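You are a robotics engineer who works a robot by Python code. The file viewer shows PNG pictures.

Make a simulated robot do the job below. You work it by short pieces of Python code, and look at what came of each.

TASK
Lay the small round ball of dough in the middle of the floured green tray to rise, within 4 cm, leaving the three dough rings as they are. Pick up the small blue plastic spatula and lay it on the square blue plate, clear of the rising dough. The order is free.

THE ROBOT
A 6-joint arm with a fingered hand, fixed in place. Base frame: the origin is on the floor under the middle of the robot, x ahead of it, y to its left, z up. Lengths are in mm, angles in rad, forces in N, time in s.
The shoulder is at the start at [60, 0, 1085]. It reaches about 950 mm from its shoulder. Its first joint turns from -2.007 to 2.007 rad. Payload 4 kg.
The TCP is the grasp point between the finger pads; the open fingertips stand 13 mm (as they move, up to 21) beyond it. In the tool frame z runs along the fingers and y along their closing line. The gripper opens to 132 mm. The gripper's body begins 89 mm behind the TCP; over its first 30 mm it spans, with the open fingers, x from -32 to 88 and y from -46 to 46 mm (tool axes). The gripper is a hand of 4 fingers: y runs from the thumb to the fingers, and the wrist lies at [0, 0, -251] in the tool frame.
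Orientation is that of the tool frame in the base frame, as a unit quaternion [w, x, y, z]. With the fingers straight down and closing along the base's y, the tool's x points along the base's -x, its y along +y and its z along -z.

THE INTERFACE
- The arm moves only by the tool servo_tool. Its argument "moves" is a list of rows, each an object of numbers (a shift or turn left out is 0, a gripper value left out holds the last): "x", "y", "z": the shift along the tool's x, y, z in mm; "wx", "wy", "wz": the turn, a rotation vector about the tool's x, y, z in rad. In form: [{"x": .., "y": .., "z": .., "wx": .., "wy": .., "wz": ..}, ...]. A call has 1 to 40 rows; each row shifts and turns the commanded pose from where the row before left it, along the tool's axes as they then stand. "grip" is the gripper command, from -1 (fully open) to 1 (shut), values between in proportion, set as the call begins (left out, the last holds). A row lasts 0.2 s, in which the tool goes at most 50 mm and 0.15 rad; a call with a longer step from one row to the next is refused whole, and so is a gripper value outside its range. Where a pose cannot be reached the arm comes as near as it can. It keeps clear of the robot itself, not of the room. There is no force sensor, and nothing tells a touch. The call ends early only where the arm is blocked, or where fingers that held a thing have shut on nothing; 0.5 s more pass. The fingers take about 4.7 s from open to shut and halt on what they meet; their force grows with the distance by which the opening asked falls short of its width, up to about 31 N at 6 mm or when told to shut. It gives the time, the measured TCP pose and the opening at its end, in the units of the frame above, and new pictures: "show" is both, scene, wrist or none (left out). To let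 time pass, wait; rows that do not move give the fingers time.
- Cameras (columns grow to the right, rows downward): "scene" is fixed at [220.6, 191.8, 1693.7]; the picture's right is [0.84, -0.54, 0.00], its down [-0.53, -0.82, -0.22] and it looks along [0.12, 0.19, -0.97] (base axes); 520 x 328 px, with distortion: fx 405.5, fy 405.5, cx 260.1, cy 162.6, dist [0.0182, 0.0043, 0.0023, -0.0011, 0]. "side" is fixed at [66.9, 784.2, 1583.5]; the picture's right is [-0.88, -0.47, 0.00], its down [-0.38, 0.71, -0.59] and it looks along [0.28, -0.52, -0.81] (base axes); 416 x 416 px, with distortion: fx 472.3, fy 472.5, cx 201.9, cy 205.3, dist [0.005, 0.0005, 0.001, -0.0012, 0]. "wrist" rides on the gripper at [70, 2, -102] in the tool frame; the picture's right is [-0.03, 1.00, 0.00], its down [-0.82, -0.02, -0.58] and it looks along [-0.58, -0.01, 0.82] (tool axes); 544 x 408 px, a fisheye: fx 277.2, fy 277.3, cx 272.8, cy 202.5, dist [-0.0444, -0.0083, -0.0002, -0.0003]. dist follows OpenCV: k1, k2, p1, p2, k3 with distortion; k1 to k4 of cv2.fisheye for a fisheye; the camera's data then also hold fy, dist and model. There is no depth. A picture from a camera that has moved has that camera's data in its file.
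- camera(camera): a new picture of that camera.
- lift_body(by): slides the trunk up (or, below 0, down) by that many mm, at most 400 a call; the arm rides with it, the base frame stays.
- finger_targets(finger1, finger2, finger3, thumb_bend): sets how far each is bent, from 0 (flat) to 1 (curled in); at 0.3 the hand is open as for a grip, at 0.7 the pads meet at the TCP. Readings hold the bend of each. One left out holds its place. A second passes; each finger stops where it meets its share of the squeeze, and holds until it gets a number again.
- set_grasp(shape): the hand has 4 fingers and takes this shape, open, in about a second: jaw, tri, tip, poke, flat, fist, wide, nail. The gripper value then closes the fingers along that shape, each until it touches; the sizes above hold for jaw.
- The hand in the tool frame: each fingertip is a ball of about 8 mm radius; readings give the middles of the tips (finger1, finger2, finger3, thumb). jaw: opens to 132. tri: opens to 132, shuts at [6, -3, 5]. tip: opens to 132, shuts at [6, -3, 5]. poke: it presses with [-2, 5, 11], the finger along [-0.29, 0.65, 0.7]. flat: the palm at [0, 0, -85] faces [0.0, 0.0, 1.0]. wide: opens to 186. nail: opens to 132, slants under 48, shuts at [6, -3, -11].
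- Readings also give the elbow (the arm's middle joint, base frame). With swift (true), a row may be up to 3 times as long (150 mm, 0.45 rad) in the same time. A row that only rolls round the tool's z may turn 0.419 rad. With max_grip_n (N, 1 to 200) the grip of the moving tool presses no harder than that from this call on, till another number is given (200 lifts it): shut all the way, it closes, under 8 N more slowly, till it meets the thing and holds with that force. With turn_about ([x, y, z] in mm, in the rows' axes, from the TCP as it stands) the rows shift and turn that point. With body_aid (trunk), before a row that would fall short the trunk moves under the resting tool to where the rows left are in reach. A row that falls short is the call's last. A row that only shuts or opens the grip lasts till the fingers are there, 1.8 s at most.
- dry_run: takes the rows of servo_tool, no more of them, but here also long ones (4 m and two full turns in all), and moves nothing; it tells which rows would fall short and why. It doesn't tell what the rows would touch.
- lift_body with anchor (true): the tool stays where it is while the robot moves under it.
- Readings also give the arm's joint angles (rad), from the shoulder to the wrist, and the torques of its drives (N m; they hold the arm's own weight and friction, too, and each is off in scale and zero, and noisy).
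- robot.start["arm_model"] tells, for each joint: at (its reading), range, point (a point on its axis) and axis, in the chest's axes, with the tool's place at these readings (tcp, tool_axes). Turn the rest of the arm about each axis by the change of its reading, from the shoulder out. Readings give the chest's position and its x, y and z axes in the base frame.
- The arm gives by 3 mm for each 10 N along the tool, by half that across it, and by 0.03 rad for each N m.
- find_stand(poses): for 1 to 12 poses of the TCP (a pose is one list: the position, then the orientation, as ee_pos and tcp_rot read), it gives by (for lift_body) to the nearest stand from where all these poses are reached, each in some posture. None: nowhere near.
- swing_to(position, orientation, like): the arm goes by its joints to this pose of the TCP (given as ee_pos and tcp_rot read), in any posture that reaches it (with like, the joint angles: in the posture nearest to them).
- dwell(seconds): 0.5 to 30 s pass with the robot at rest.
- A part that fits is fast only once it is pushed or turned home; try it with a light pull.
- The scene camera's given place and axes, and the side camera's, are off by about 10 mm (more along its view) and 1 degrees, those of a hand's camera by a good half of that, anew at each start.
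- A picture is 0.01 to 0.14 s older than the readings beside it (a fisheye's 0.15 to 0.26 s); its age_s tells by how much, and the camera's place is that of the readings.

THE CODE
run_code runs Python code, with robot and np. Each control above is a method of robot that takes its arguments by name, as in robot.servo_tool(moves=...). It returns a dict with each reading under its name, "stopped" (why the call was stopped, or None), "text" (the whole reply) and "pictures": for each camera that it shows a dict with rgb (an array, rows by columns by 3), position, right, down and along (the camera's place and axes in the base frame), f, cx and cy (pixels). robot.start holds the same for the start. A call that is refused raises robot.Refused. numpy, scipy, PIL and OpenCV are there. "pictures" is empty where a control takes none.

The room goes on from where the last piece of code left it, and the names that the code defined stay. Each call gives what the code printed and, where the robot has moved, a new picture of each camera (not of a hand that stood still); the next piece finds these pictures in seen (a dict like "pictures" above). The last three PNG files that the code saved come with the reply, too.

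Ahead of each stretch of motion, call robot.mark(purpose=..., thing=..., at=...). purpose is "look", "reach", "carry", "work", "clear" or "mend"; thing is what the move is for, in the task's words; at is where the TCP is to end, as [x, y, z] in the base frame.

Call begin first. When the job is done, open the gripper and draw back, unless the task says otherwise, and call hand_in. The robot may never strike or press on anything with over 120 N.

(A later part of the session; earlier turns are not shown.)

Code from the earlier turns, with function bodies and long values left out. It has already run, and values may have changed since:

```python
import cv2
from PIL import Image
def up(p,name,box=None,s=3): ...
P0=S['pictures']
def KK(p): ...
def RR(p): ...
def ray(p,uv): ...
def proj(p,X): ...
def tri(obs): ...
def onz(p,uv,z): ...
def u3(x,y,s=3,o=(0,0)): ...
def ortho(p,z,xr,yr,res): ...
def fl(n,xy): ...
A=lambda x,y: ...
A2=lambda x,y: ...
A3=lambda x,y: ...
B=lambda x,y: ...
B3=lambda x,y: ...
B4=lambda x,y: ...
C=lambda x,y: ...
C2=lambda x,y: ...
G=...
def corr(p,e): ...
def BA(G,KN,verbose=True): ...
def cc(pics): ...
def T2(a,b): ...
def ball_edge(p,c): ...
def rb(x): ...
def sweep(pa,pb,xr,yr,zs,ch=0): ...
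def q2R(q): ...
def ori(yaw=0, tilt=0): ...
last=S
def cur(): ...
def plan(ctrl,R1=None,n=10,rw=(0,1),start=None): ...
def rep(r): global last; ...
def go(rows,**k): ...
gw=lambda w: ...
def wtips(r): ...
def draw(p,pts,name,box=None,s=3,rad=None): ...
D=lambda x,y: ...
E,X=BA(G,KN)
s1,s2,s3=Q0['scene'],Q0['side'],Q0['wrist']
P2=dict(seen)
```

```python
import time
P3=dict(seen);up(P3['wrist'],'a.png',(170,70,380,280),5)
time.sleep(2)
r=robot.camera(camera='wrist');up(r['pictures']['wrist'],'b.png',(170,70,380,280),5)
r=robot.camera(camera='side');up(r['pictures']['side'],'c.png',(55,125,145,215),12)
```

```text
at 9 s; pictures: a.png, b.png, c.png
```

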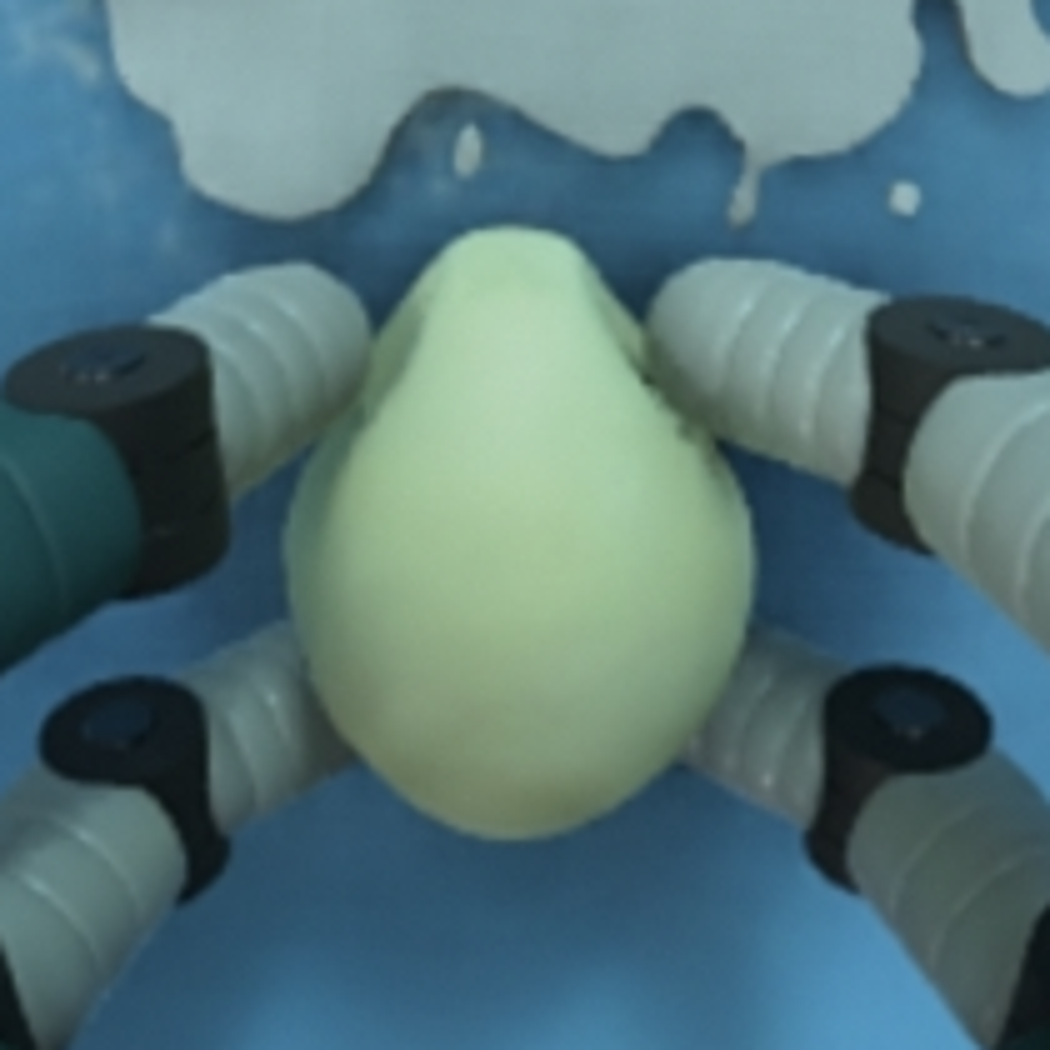

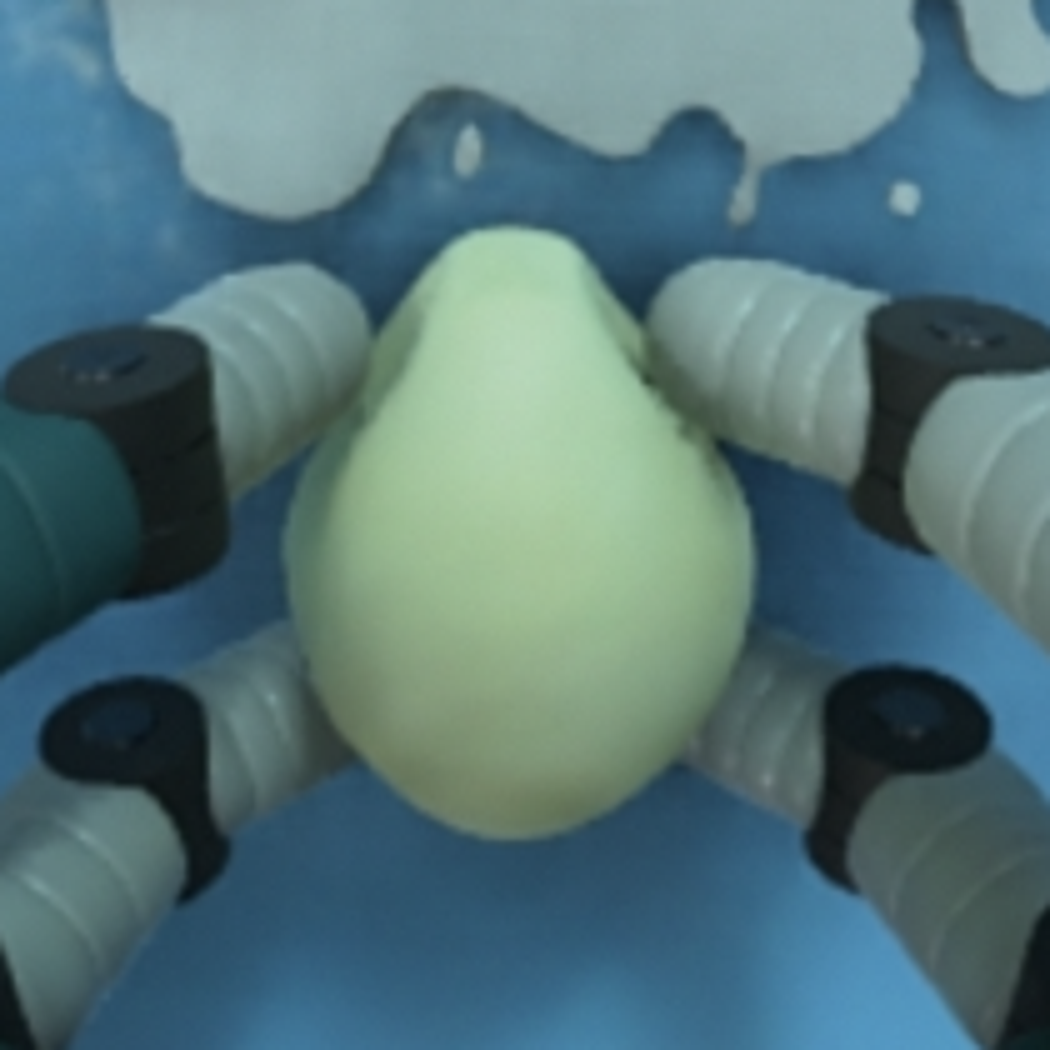

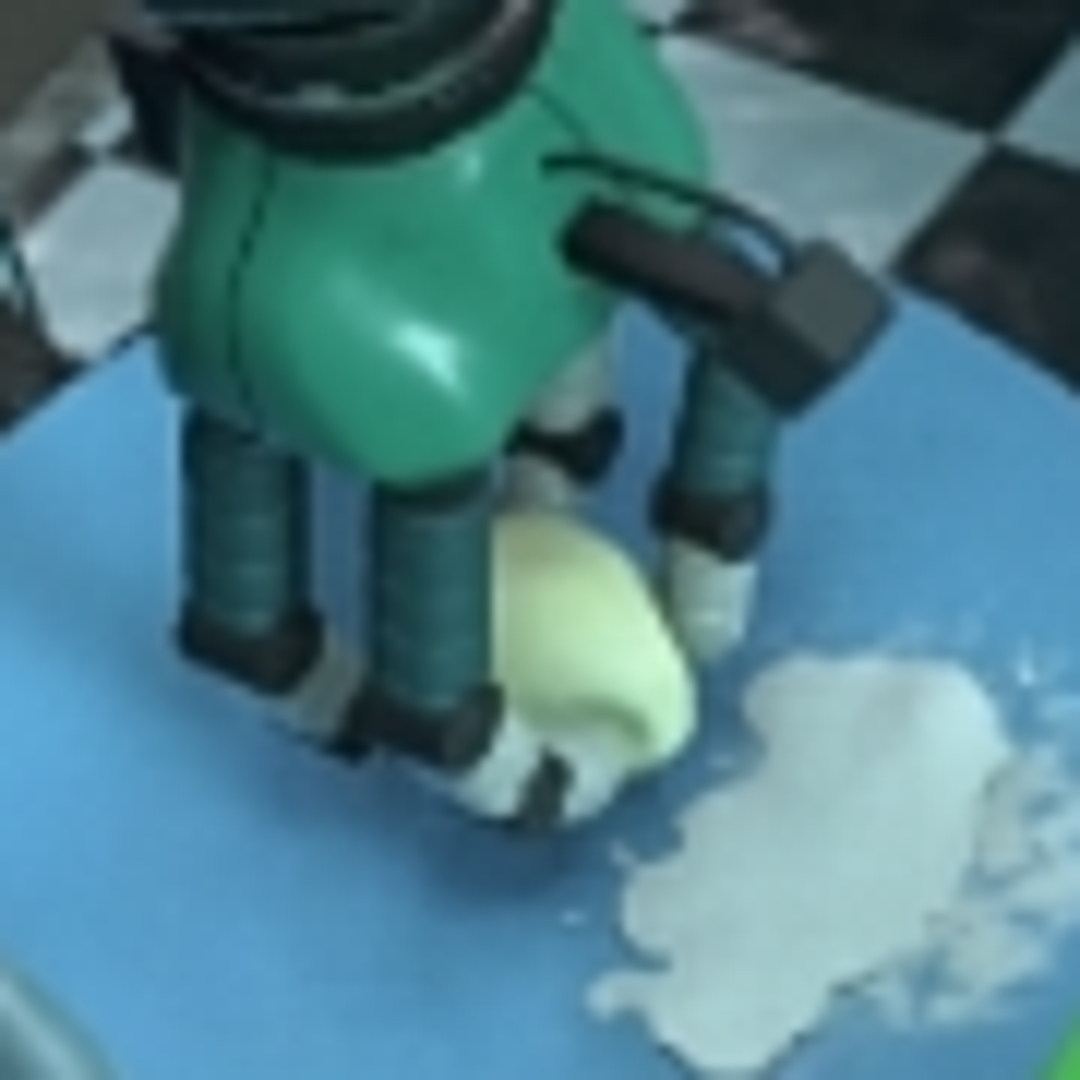

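```python
robot.mark(purpose='mend',thing='small round ball of dough',at=[558.3,326.5,805])
go([{}]*2,grip=gw(12.5))
robot.mark(purpose='carry',thing='small round ball of dough',at=[263,515,804])
go(plan([(558,326.5,850),(548,333,872)],ori(0),7));
```

```text
stopped None pos [558.3, 326.5, 804.9] rot [0.0, 0.0, 1.0, 0.0] w 16.0 
 tips [[17.5, 12.7, 3.9], [-17.9, 14.1, 3.6], [-17.9, -14.1, 3.7], [19.0, -14.3, 4.6]] 
 q [-0.581, 1.058, 0.0, 1.302, 0.0, 0.782, -0.99] tq [0.28, -24.0, -0.14, -5.18, 0.12, 0.02, -0.02]
stopped None pos [547.3, 334.8, 872.6] rot [0.0, 0.0, 1.0, 0.0] w 15.3 
 tips [[18.1, 11.4, 4.5], [-17.7, 12.9, 3.9], [-17.9, -14.1, 3.7], [19.0, -14.3, 4.6]] 
 q [-0.599, 0.934, 0.0, 1.328, 0.0, 0.88, -0.972] tq [0.05, -23.72, -0.07, -6.19, 0.16, 0.12, -0.06]
at 11 s; pictures: scene, wrist, side
```

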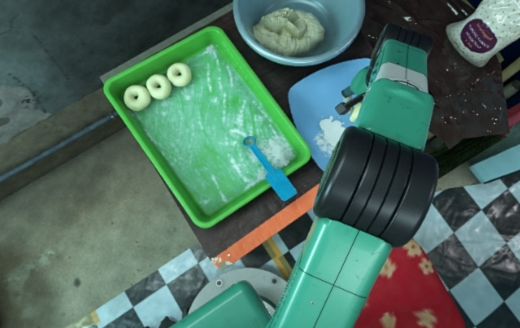

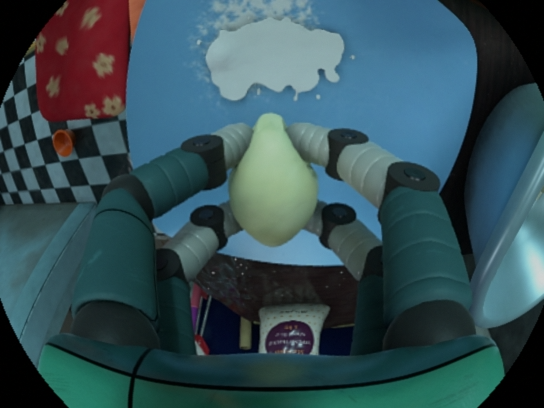

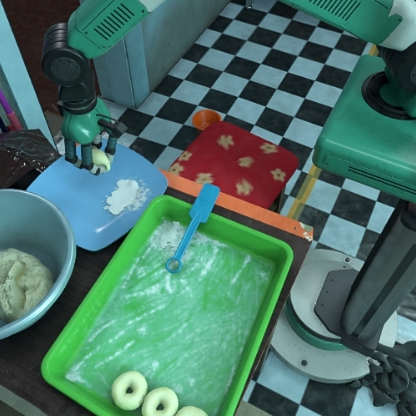

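```python
rows=plan([(420,385,925),(263,515,935),(263,515,880),(263,515,803.5)],ori(90),20,rw=(0,.85))
print(np.array([p for p,_ in plan.path]))
d=robot.dry_run(moves=rows);print(d['text'])
if 'every row is in reach' in d['text']:
    robot.mark(purpose='carry',thing='small round ball of dough',at=[263,515,803.5])
    go(rows)
```

```text
[[544.7 335.8 873.7]
 [537.3 338.9 876.6]
 [525.6 344.  881. ]
 [510.2 351.3 886.3]
 [491.7 360.7 892. ]
 [470.7 372.2 897.7]
 [447.7 385.6 902.9]
 [423.3 400.5 907.3]
 [398.1 416.8 910.5]
 [372.5 433.9 911.9]
 [347.3 451.5 911.2]
 [323.  469.1 907.4]
 [300.7 485.6 899.4]
 [282.2 499.8 885.8]
 [270.2 509.2 866.6]
 [265.  513.4 846.2]
 [263.4 514.7 828.5]
 [263.  515.  815. ]
 [263.  515.  806.5]
 [263.  515.  803.5]]
every row is in reach
fingertips at the last pose, as now bent (base frame): [[252.0, 495.0, 800.0], [251.0, 531.0, 800.0], [277.0, 531.0, 800.0], [278.0, 494.0, 800.0]]
stopped None pos [264.6, 512.3, 805.4] rot [-0.001, -0.706, 0.708, 0.002] w 15.3 
 tips [[18.1, 11.4, 4.5], [-17.9, 11.6, 3.9], [-18.1, -12.0, 3.6], [19.0, -14.3, 4.6]] 
 q [-1.19, 0.969, 0.0, 1.529, 0.007, 0.644, -1.957] tq [0.25, -22.75, -0.08, -4.68, 0.1, -0.08, -0.03]
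at 16 s; pictures: scene, wrist, side
```

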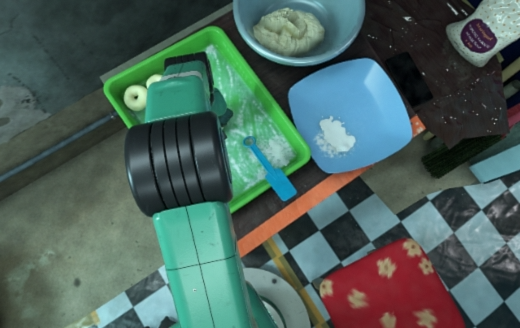

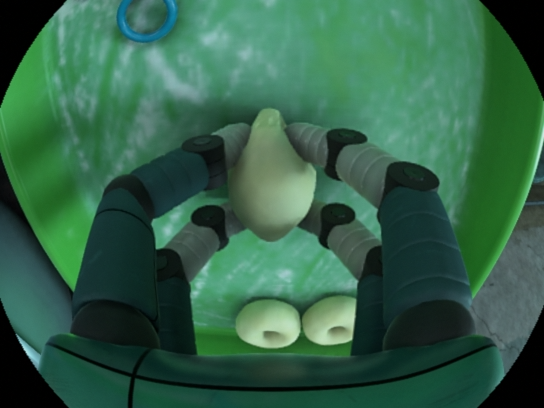

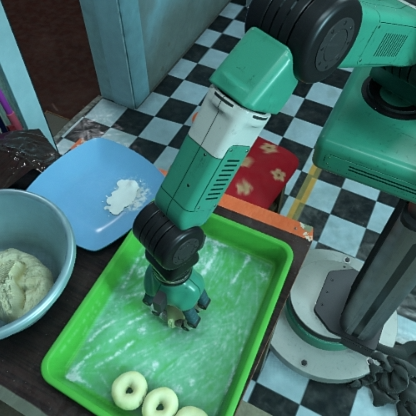

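```python
P4=dict(seen);L4=last
robot.mark(purpose='clear',thing='small round ball of dough',at=[264,513,804])
go([{'z':1.5},{}],grip=gw(56));
r=robot.camera(camera='wrist');up(r['pictures']['wrist'],'a.png',(170,70,380,280),5)
r=robot.camera(camera='side');up(r['pictures']['side'],'b.png',(130,265,220,355),11)
```

```text
stopped None pos [264.6, 512.5, 803.5] rot [-0.001, -0.706, 0.708, 0.002] w 54.5 
 tips [[17.7, 35.3, 5.0], [-17.9, 34.5, 4.9], [-18.0, -35.3, 6.1], [18.7, -36.1, 5.8]] 
 q [-1.19, 0.972, 0.0, 1.529, 0.007, 0.639, -1.955] tq [-0.08, -23.26, -0.05, -4.76, 0.14, 0.02, 0.01]
at 17 s; pictures: scene, wrist, side, a.png, b.png
```

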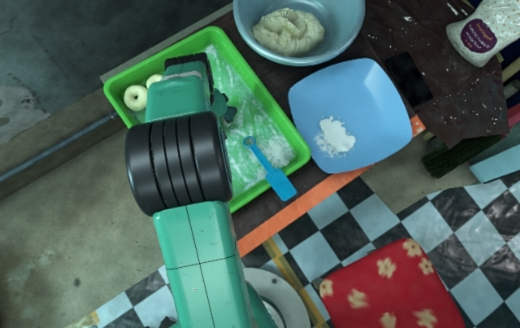

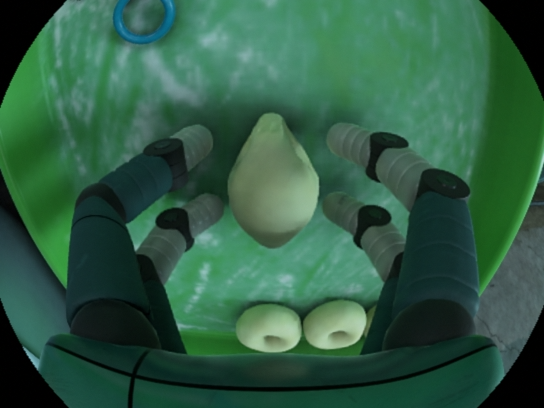

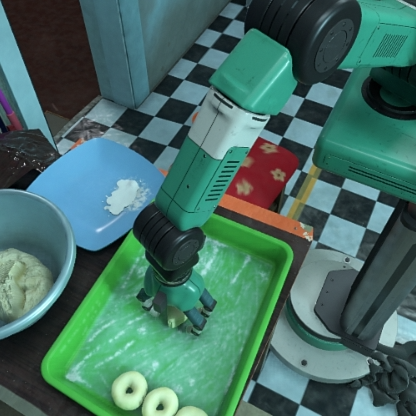

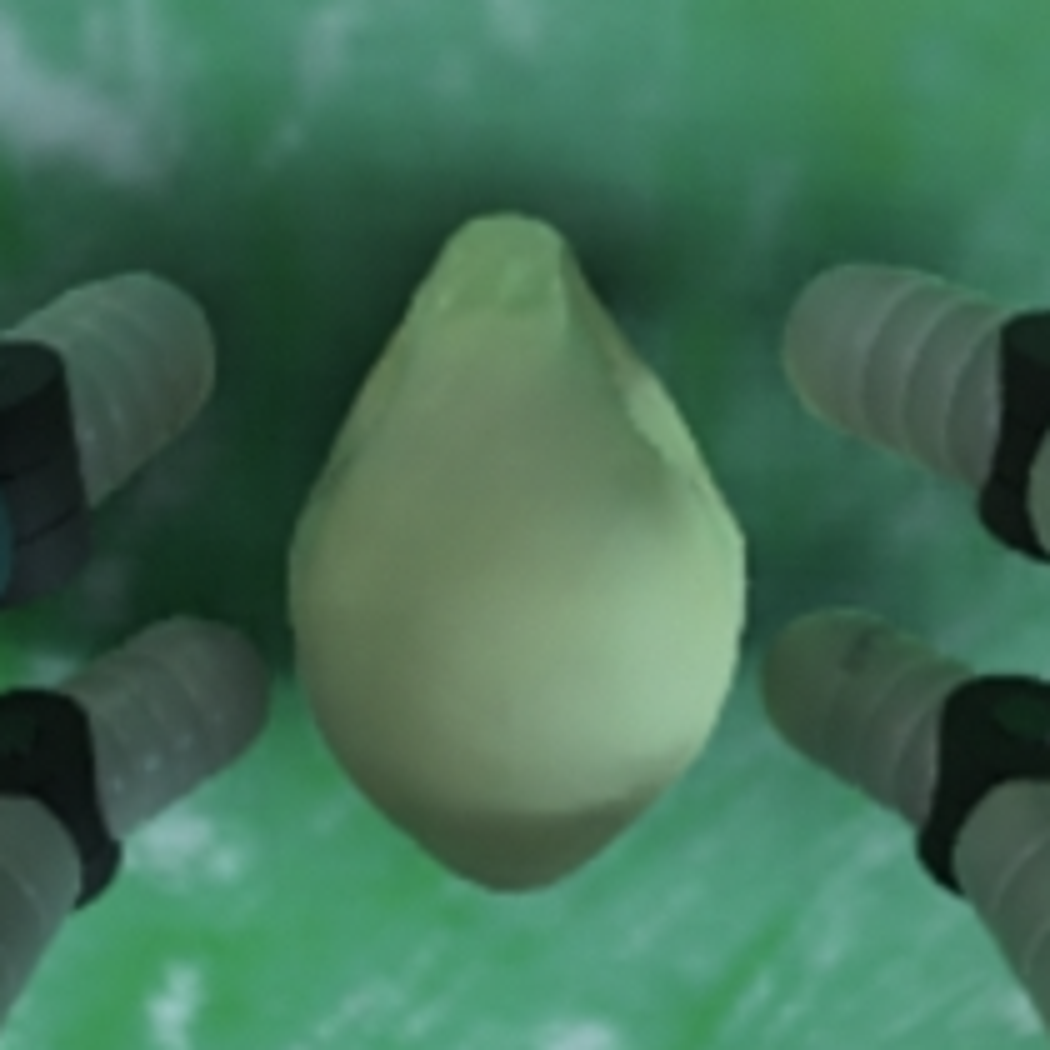

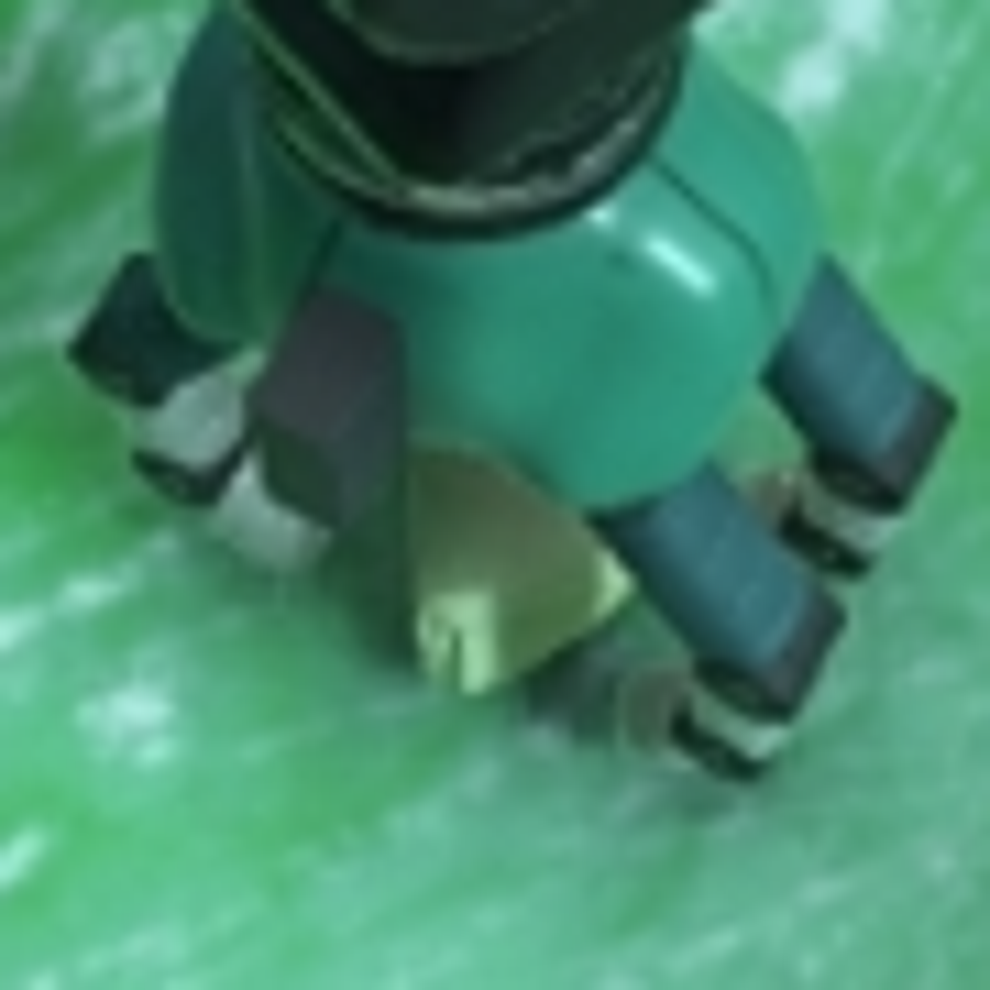

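```python
P5=dict(seen);L5=last;Q5=cc(P5)
print('ring',tri([(s1,G['spring'][0][2]),(s2,G['spring'][1][2]),(Q5['wrist'],(143.7,15))]),proj(Q5['wrist'],X['spring']))
a,b,c,d_=[T2(*v)[0] for v in [(A2(322,610),B(1005,503)),(A2(440,545),B(873,430)),(A2(465,818),B(1130,220)),(A2(585,745),B(1003,175))]]
print((a+b)/2,(c+d_)/2)
ax=(c+d_)/2-X['spring'];print(np.linalg.norm(ax),np.degrees(np.arctan2(ax[2],-ax[1])),np.degrees(np.arctan2(ax[0],-ax[1])))
for t in (20,-20): print(t,(ori(90,t).as_matrix().T*100))
```

```text
ring (array([319.4, 430.7, 789.7]), [0.2765784628245808, 1.023533805105907, 0.9742696686226184]) [[147.2  13.6]]
[319.1 334.1 823.2] [318.3 263.6 850.4]
177.9662097548955 20.274812086186657 -0.24527030240705122
20 [[  -0.   -94.    34.2]
 [-100.     0.     0. ]
 [  -0.   -34.2  -94. ]]
-20 [[  -0.   -94.   -34.2]
 [-100.     0.    -0. ]
 [   0.    34.2  -94. ]]
at 17 s; pictures: none, as the robot has not moved
```

```python
rows=plan([(264.6,512.5,880),(264.6,500,905),(319,392,897),(319,379,861)],ori(90,20),12,rw=(.2,1))
print(np.array([p for p,_ in plan.path]))
d=robot.dry_run(moves=rows);print(d['text'])
if 'every row is in reach' in d['text']:
    robot.mark(purpose='reach',thing='small blue plastic spatula',at=[319,363.7,819])
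    go(rows)
```

```text
[[264.6 512.5 807.7]
 [264.6 512.2 819.3]
 [265.  510.8 836.8]
 [266.7 505.4 858. ]
 [272.3 491.2 877.4]
 [281.8 469.  887.7]
 [292.4 444.9 890.1]
 [302.4 422.2 887.4]
 [310.7 402.8 881.4]
 [316.4 388.4 873.1]
 [318.8 380.8 864.8]
 [319.  379.  861. ]]
every row is in reach
fingertips at the last pose, as now bent (base frame): [[284.0, 362.0, 862.0], [284.0, 395.0, 849.0], [354.0, 396.0, 850.0], [355.0, 361.0, 862.0]]
stopped None pos [318.2, 379.7, 861.0] rot [0.124, 0.697, -0.695, 0.125] w 55.5 
 tips [[18.8, 35.8, 5.2], [-17.7, 35.9, 5.3], [-17.9, -36.8, 5.1], [18.7, -36.1, 5.8]] 
 q [-1.068, 0.86, 0.0, 1.621, -0.206, 0.981, -1.936] tq [-0.43, -21.18, 0.05, -4.71, -0.12, 0.42, 0.03]
at 19 s; pictures: scene, wrist, side
```

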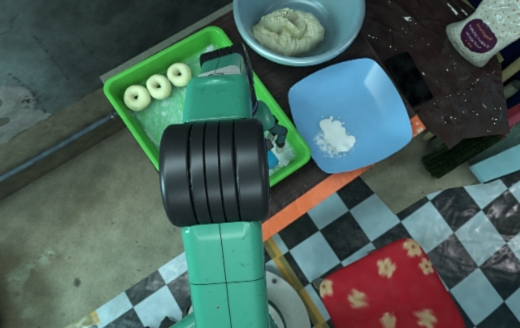

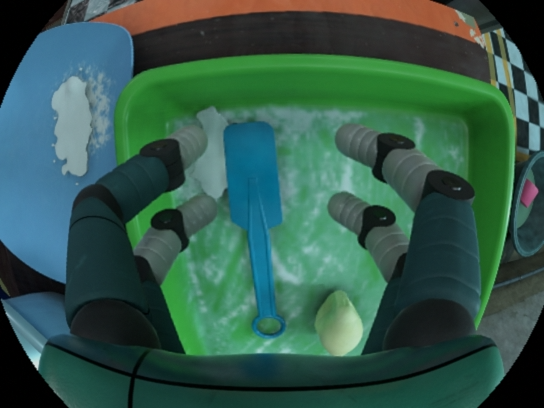

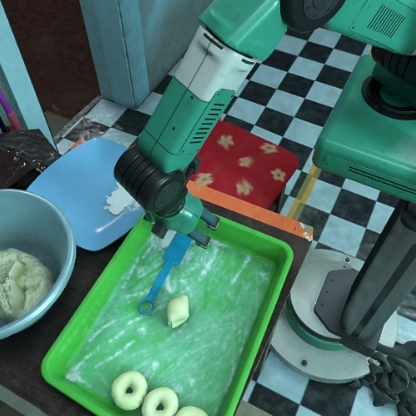

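```python
L6=last
P6={k:robot.camera(camera=k)['pictures'][k] for k in ('scene','side','wrist')};Q6=cc(P6)
up(P6['wrist'],'a.png',(170,90,390,370),5);up(P6['side'],'b.png',(115,200,235,340),9)
df=lambda k:np.clip(np.abs(P6[k]['rgb'].astype(int)-P0[k]['rgb'].astype(int))*3,0,255).astype(np.uint8)
im=np.zeros((416,936,3),np.uint8);im[:328,:520]=df('scene');im[:,520:]=df('side')
Image.fromarray(im).resize((1872,832)).save('c.png')
```

```text
at 20 s; pictures: a.png, b.png, c.png
```

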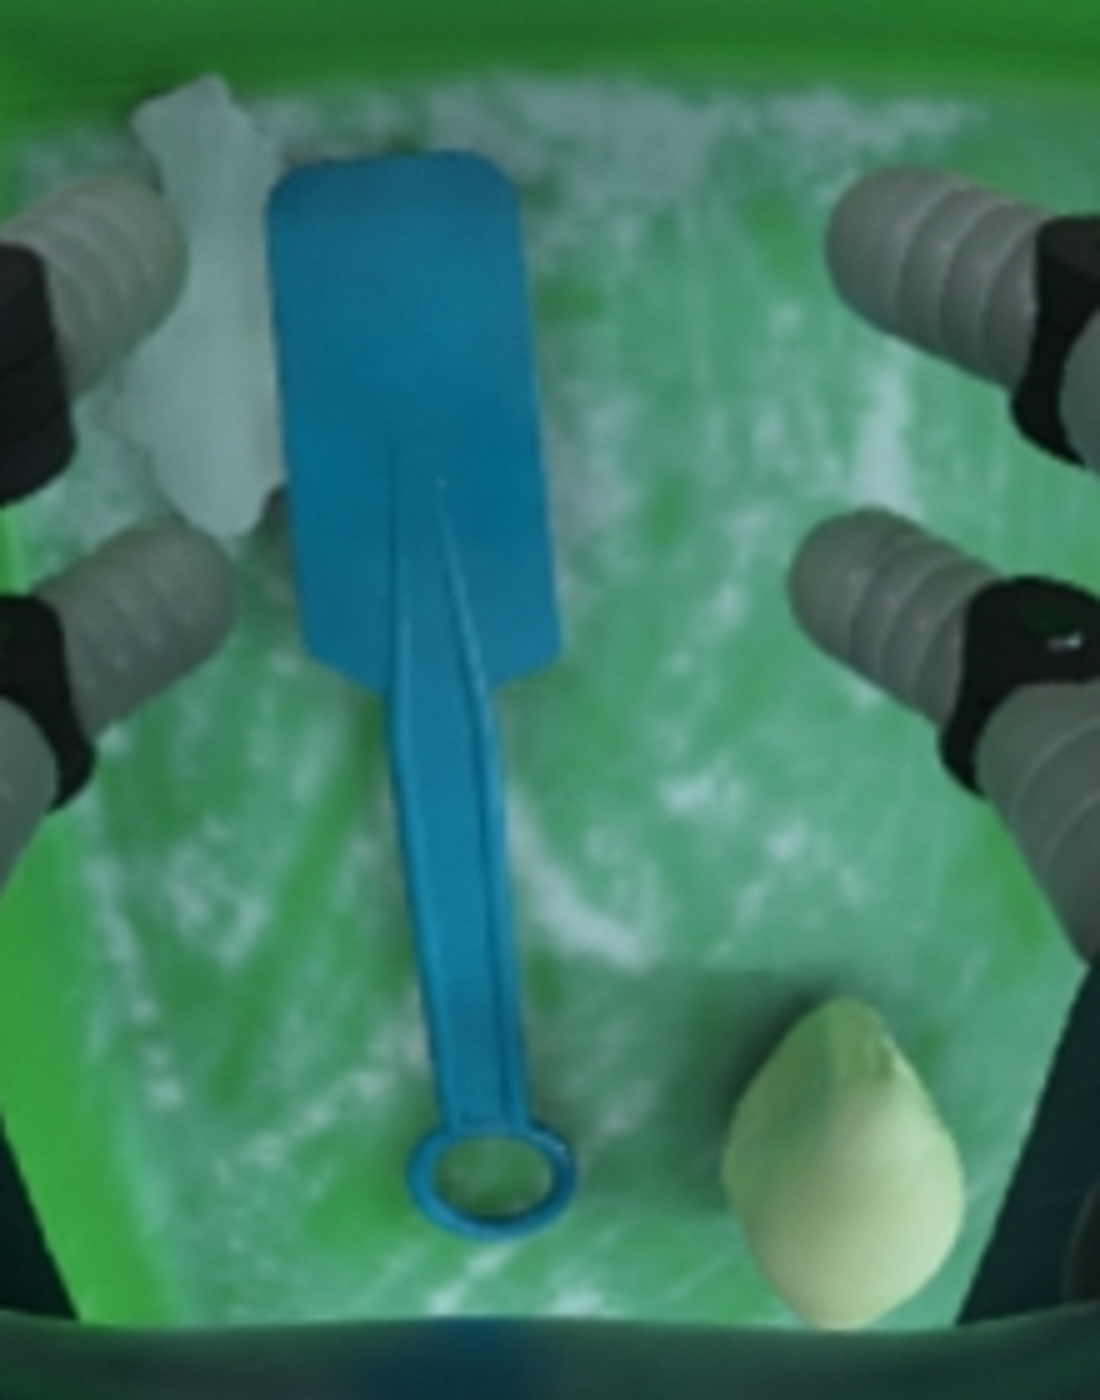

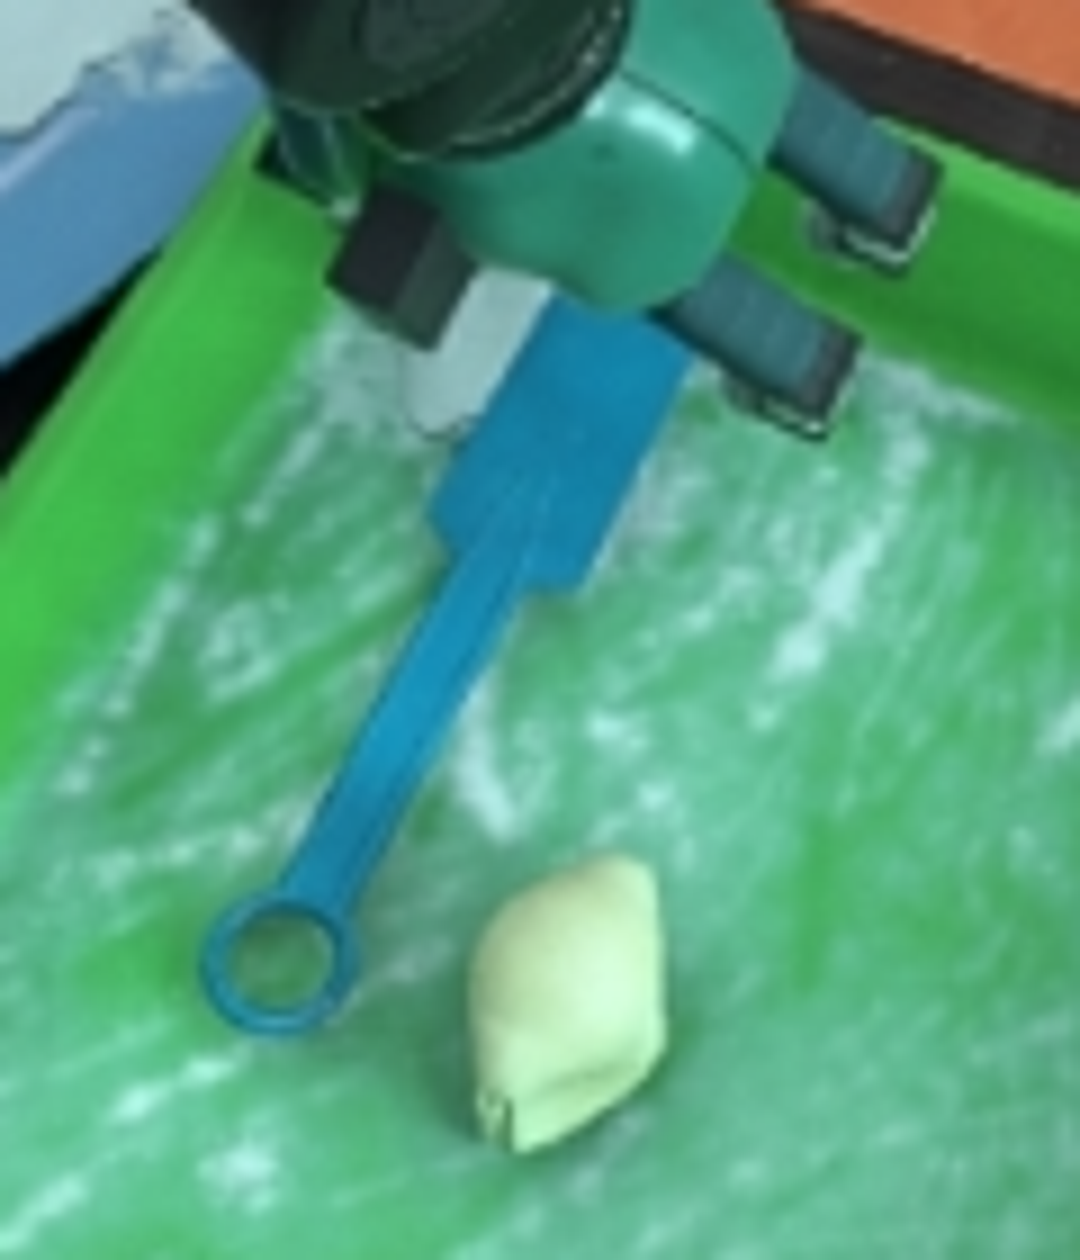

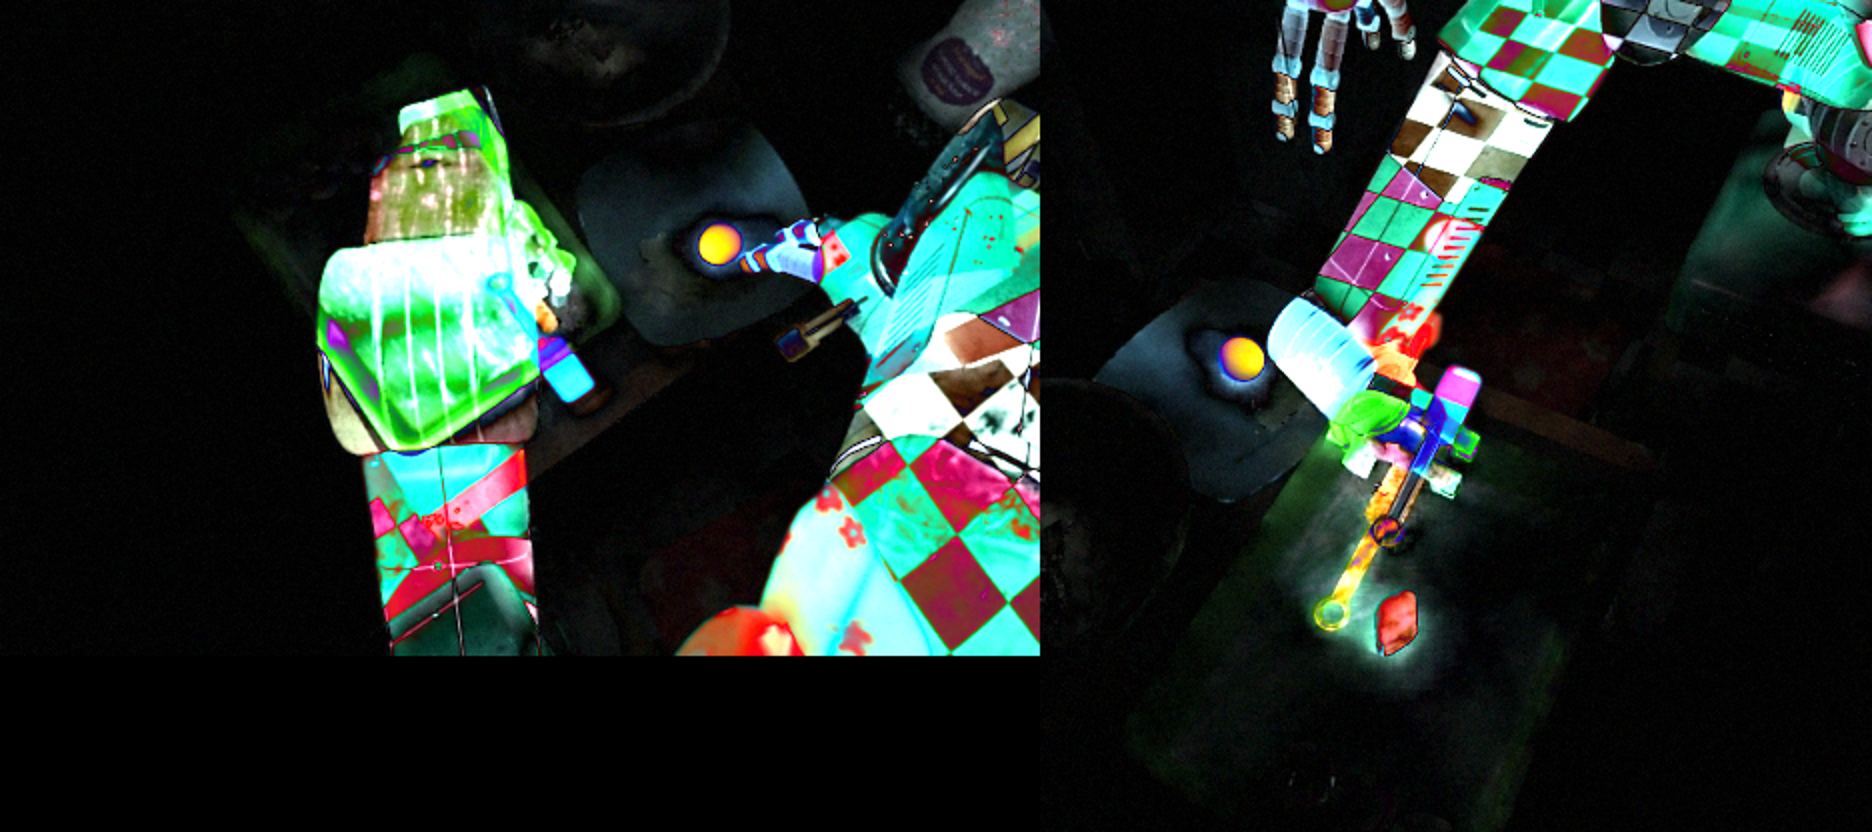

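```python
W6=lambda x,y:(Q6['wrist'],u3(x,y,5,(170,90)));S6=lambda x,y:(Q6['side'],u3(x,y,9,(115,200)))
for k,a,b in [('ring',(492,1178),(277,965)),('sh+x',(305,655),(428,517)),('sh-x',(562,655),(580,590)),('neck+x',(385,695),(455,558)),('neck-x',(495,690),(522,592)),('mark',(692,795),(607,730)),('mark2',(793,847),(657,797))]:
    print(k,tri([W6(*a),S6(*b)]))
for n,p in (('sc0',s1),('sd0',s2),('w5',Q5['wrist'])):
    print(n,sweep(p,Q6['wrist'],(255,305),(425,470),np.arange(772,795,.5)),sweep(p,Q6['wrist'],(335,370),(440,480),np.arange(772,795,.5)))
ims=[]
for p in (Q6['wrist'],Q6['side']):
    im=ortho(p,785,(220,380),(320,570),.25).copy()
    for x in range(220,380,20): u=int((x-220)/.25);cv2.line(im,(u,0),(u,1000),(255,255,0),1);cv2.putText(im,str(x),(u,25),0,.45,(255,255,0))
    for y in range(320,570,20): v=int((570-y)/.25);cv2.line(im,(0,v),(640,v),(255,255,0),1);cv2.putText(im,str(y),(14,v),0,.45,(255,255,0))
    ims.append(im)
Image.fromarray(np.hstack(ims)).save('a.png')
```

```text
ring (array([323.6, 528.3, 786.7]), [1.0236070969025333, 1.0236070969026032])
sh+x (array([349.2, 425. , 786.9]), [1.6503082148900163, 1.650308214889895])
sh-x (array([310.7, 425.5, 786.4]), [1.0265797685503604, 1.02657976855029])
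neck+x (array([337.8, 431.4, 787.7]), [0.8645282761331593, 0.8645282761330749])
neck-x (array([321.3, 431.3, 786.1]), [0.6769173677886905, 0.6769173677886684])
mark (array([290.1, 450.6, 783.6]), [0.7696209494715607, 0.769620949471607])
mark2 (array([273.2, 460. , 784.9]), [0.8302448356934966, 0.8302448356934086])
sc0 (784.0, 0.66) (794.5, 0.41)
sd0 (784.0, 0.76) (782.0, 0.38)
w5 (785.0, 0.57) (785.0, 0.48)
at 20 s; pictures: a.png
```

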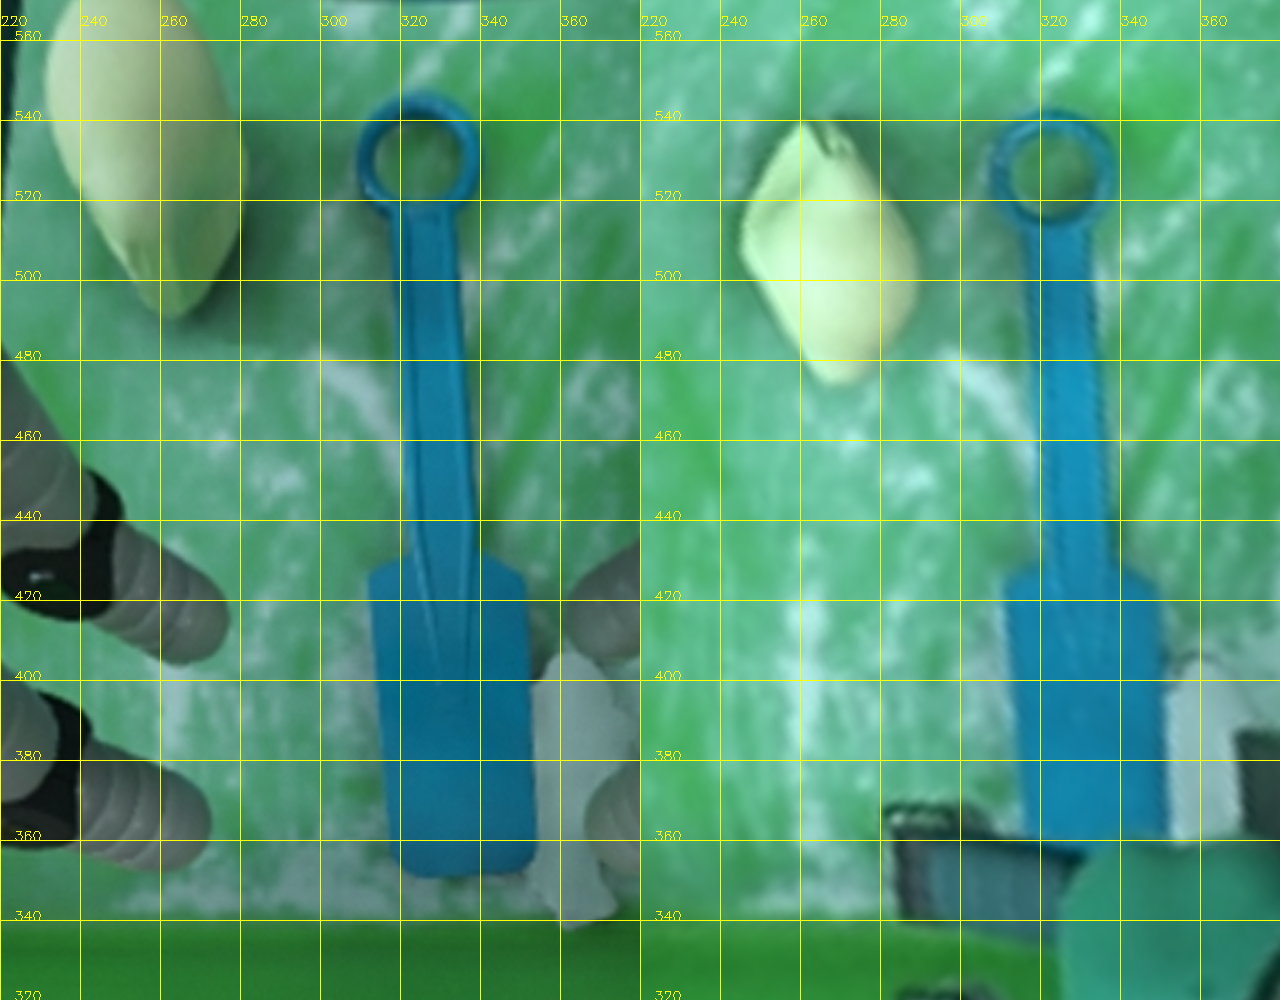

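```python
robot.mark(purpose='reach',thing='small blue plastic spatula',at=[327,449,781])
r=robot.set_grasp(shape='nail');rep(r);print(r['text'])
```

```text
stopped None pos [318.1, 379.8, 861.1] rot [0.123, 0.697, -0.695, 0.125] w 124.7 
 tips [[17.9, 73.3, 5.6], [-17.8, 72.4, 5.2], [-17.8, -73.9, 6.2], [18.9, -72.6, 5.3]] 
 q [-1.068, 0.859, 0.0, 1.621, -0.206, 0.981, -1.936] tq [0.01, -21.47, 0.09, -4.44, -0.01, 0.34, 0.01]
time_s: 21.2
ee_pos: [318.1, 379.8, 861.1]
tcp_rot: [0.123, 0.697, -0.695, 0.125]
grip_width: 124.7
shape: nail
bend: [0.3, 0.3, 0.3, 0.33]
fingertips: [[17.9, 73.3, 5.6], [-17.8, 72.4, 5.2], [-17.8, -73.9, 6.2], [18.9, -72.6, 5.3]]
joint angles: [-1.068, 0.859, 0.0, 1.621, -0.206, 0.981, -1.936]
joint torques: [0.01, -21.47, 0.09, -4.44, -0.01, 0.34, 0.01]
elbow: [212.9, 279.5, 1311.4]
trunk travel left (down, up): [-792.0, 198.0]
chest position: [0.3, 0.2, 1085.6]
chest axes: [[1.0, 0.0, 0.0], [0.0, 1.0, 0.0], [0.0, 0.0, 1.0]]
at 21 s; pictures: scene, wrist, side
```

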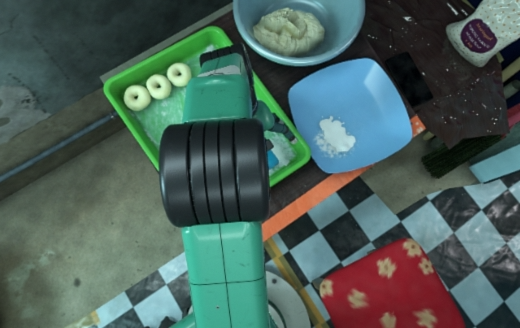

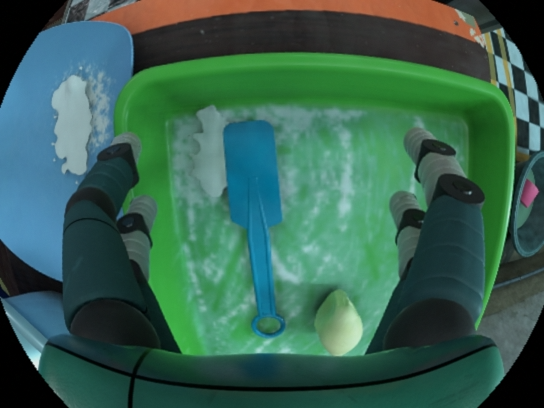

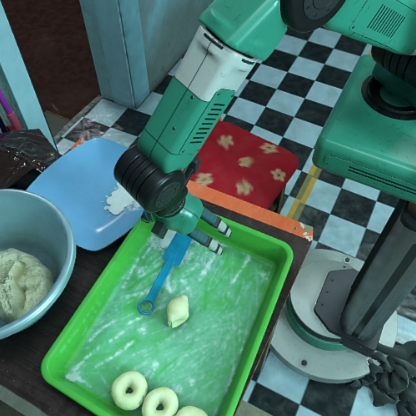

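```python
rows=plan([(326,440,868),(327,449,848)],ori(93.3,0),15)
robot.mark(purpose='reach',thing='small blue plastic spatula',at=[327,449,781])
go(rows,grip=gw(27),max_grip_n=10);
```

```text
stopped None pos [328.1, 449.1, 847.4] rot [-0.002, 0.726, -0.688, 0.002] w 25.8 
 tips [[18.3, 21.0, -11.6], [-17.5, 21.3, -10.9], [-18.0, -21.0, -11.6], [17.8, -21.3, -10.5]] 
 q [-1.037, 0.834, 0.0, 1.672, -0.009, 0.634, -2.152] tq [-0.08, -20.96, 0.07, -4.86, 0.17, 0.1, -0.04]
at 25 s; pictures: scene, wrist, side
```

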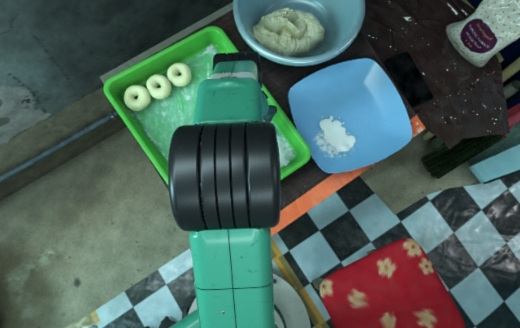

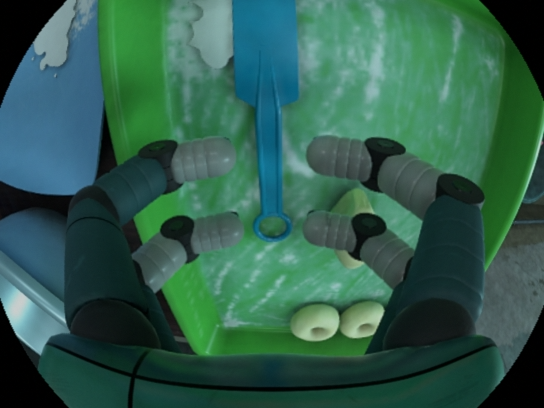

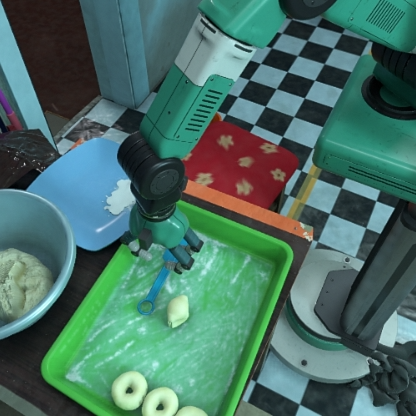

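```python
L7=last
P7={k:robot.camera(camera=k)['pictures'][k] for k in ('scene','side','wrist')};Q7=cc(P7)
zz=np.arange(772,795,.5)
for n,p in (('sc0',s1),('sd0',s2),('w5',Q5['wrist']),('w6',Q6['wrist'])):
    print(n,sweep(p,Q7['wrist'],(240,295),(425,455),zz))
p7,R7=cur()
def ontool(p,uv,x):
    o,d=ray(p,uv);o=R7.inv().apply(o-p7);d=R7.inv().apply(d);return o+d*(x-o[0])/d[0]
for n,uv,x in (('DIP1',(385,145),27),('PIP1',(460,188),28),('DIP2',(368,220),-9),('thumbIP',(157,149),27)): print(n,ontool(Q7['wrist'],uv,x))
print('dough near end',tri([(Q5['wrist'],u3(510,250,5,(170,70))),W6(858,1045),S6(622,862)]))
print('dough far end',tri([(Q5['wrist'],u3(515,888,5,(170,70))),W6(835,1330),S6(500,1085)]))
im=ortho(Q7['wrist'],786.5,(220,380),(320,570),.25).copy()
for x in range(220,380,20): u=int((x-220)/.25);cv2.line(im,(u,0),(u,1000),(255,255,0),1);cv2.putText(im,str(x),(u,25),0,.45,(255,255,0))
for y in range(320,570,20): v=int((570-y)/.25);cv2.line(im,(0,v),(640,v),(255,255,0),1);cv2.putText(im,str(y),(14,v),0,.45,(255,255,0))
Image.fromarray(im).save('a.png');up(P7['wrist'],'b.png',(130,70,490,300),4);up(P7['side'],'c.png',(110,205,220,340),9)
```

```text
sc0 (772.0, 0.42)
sd0 (782.0, 0.35)
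w5 (783.5, 0.19)
w6 (772.0, 0.18)
DIP1 [ 27.   41.7 -23.1]
PIP1 [ 28.   55.8 -52.9]
DIP2 [ -9.   42.1 -20.2]
thumbIP [ 27.  -39.5 -22.6]
dough near end (array([265.1, 484.3, 807.7]), [1.5311860946601346, 0.6481898495760079, 1.0138341818749195])
dough far end (array([263.7, 540.7, 819. ]), [1.2666488128989593, 1.0183381045354205, 2.0570156640025905])
at 25 s; pictures: a.png, b.png, c.png
```

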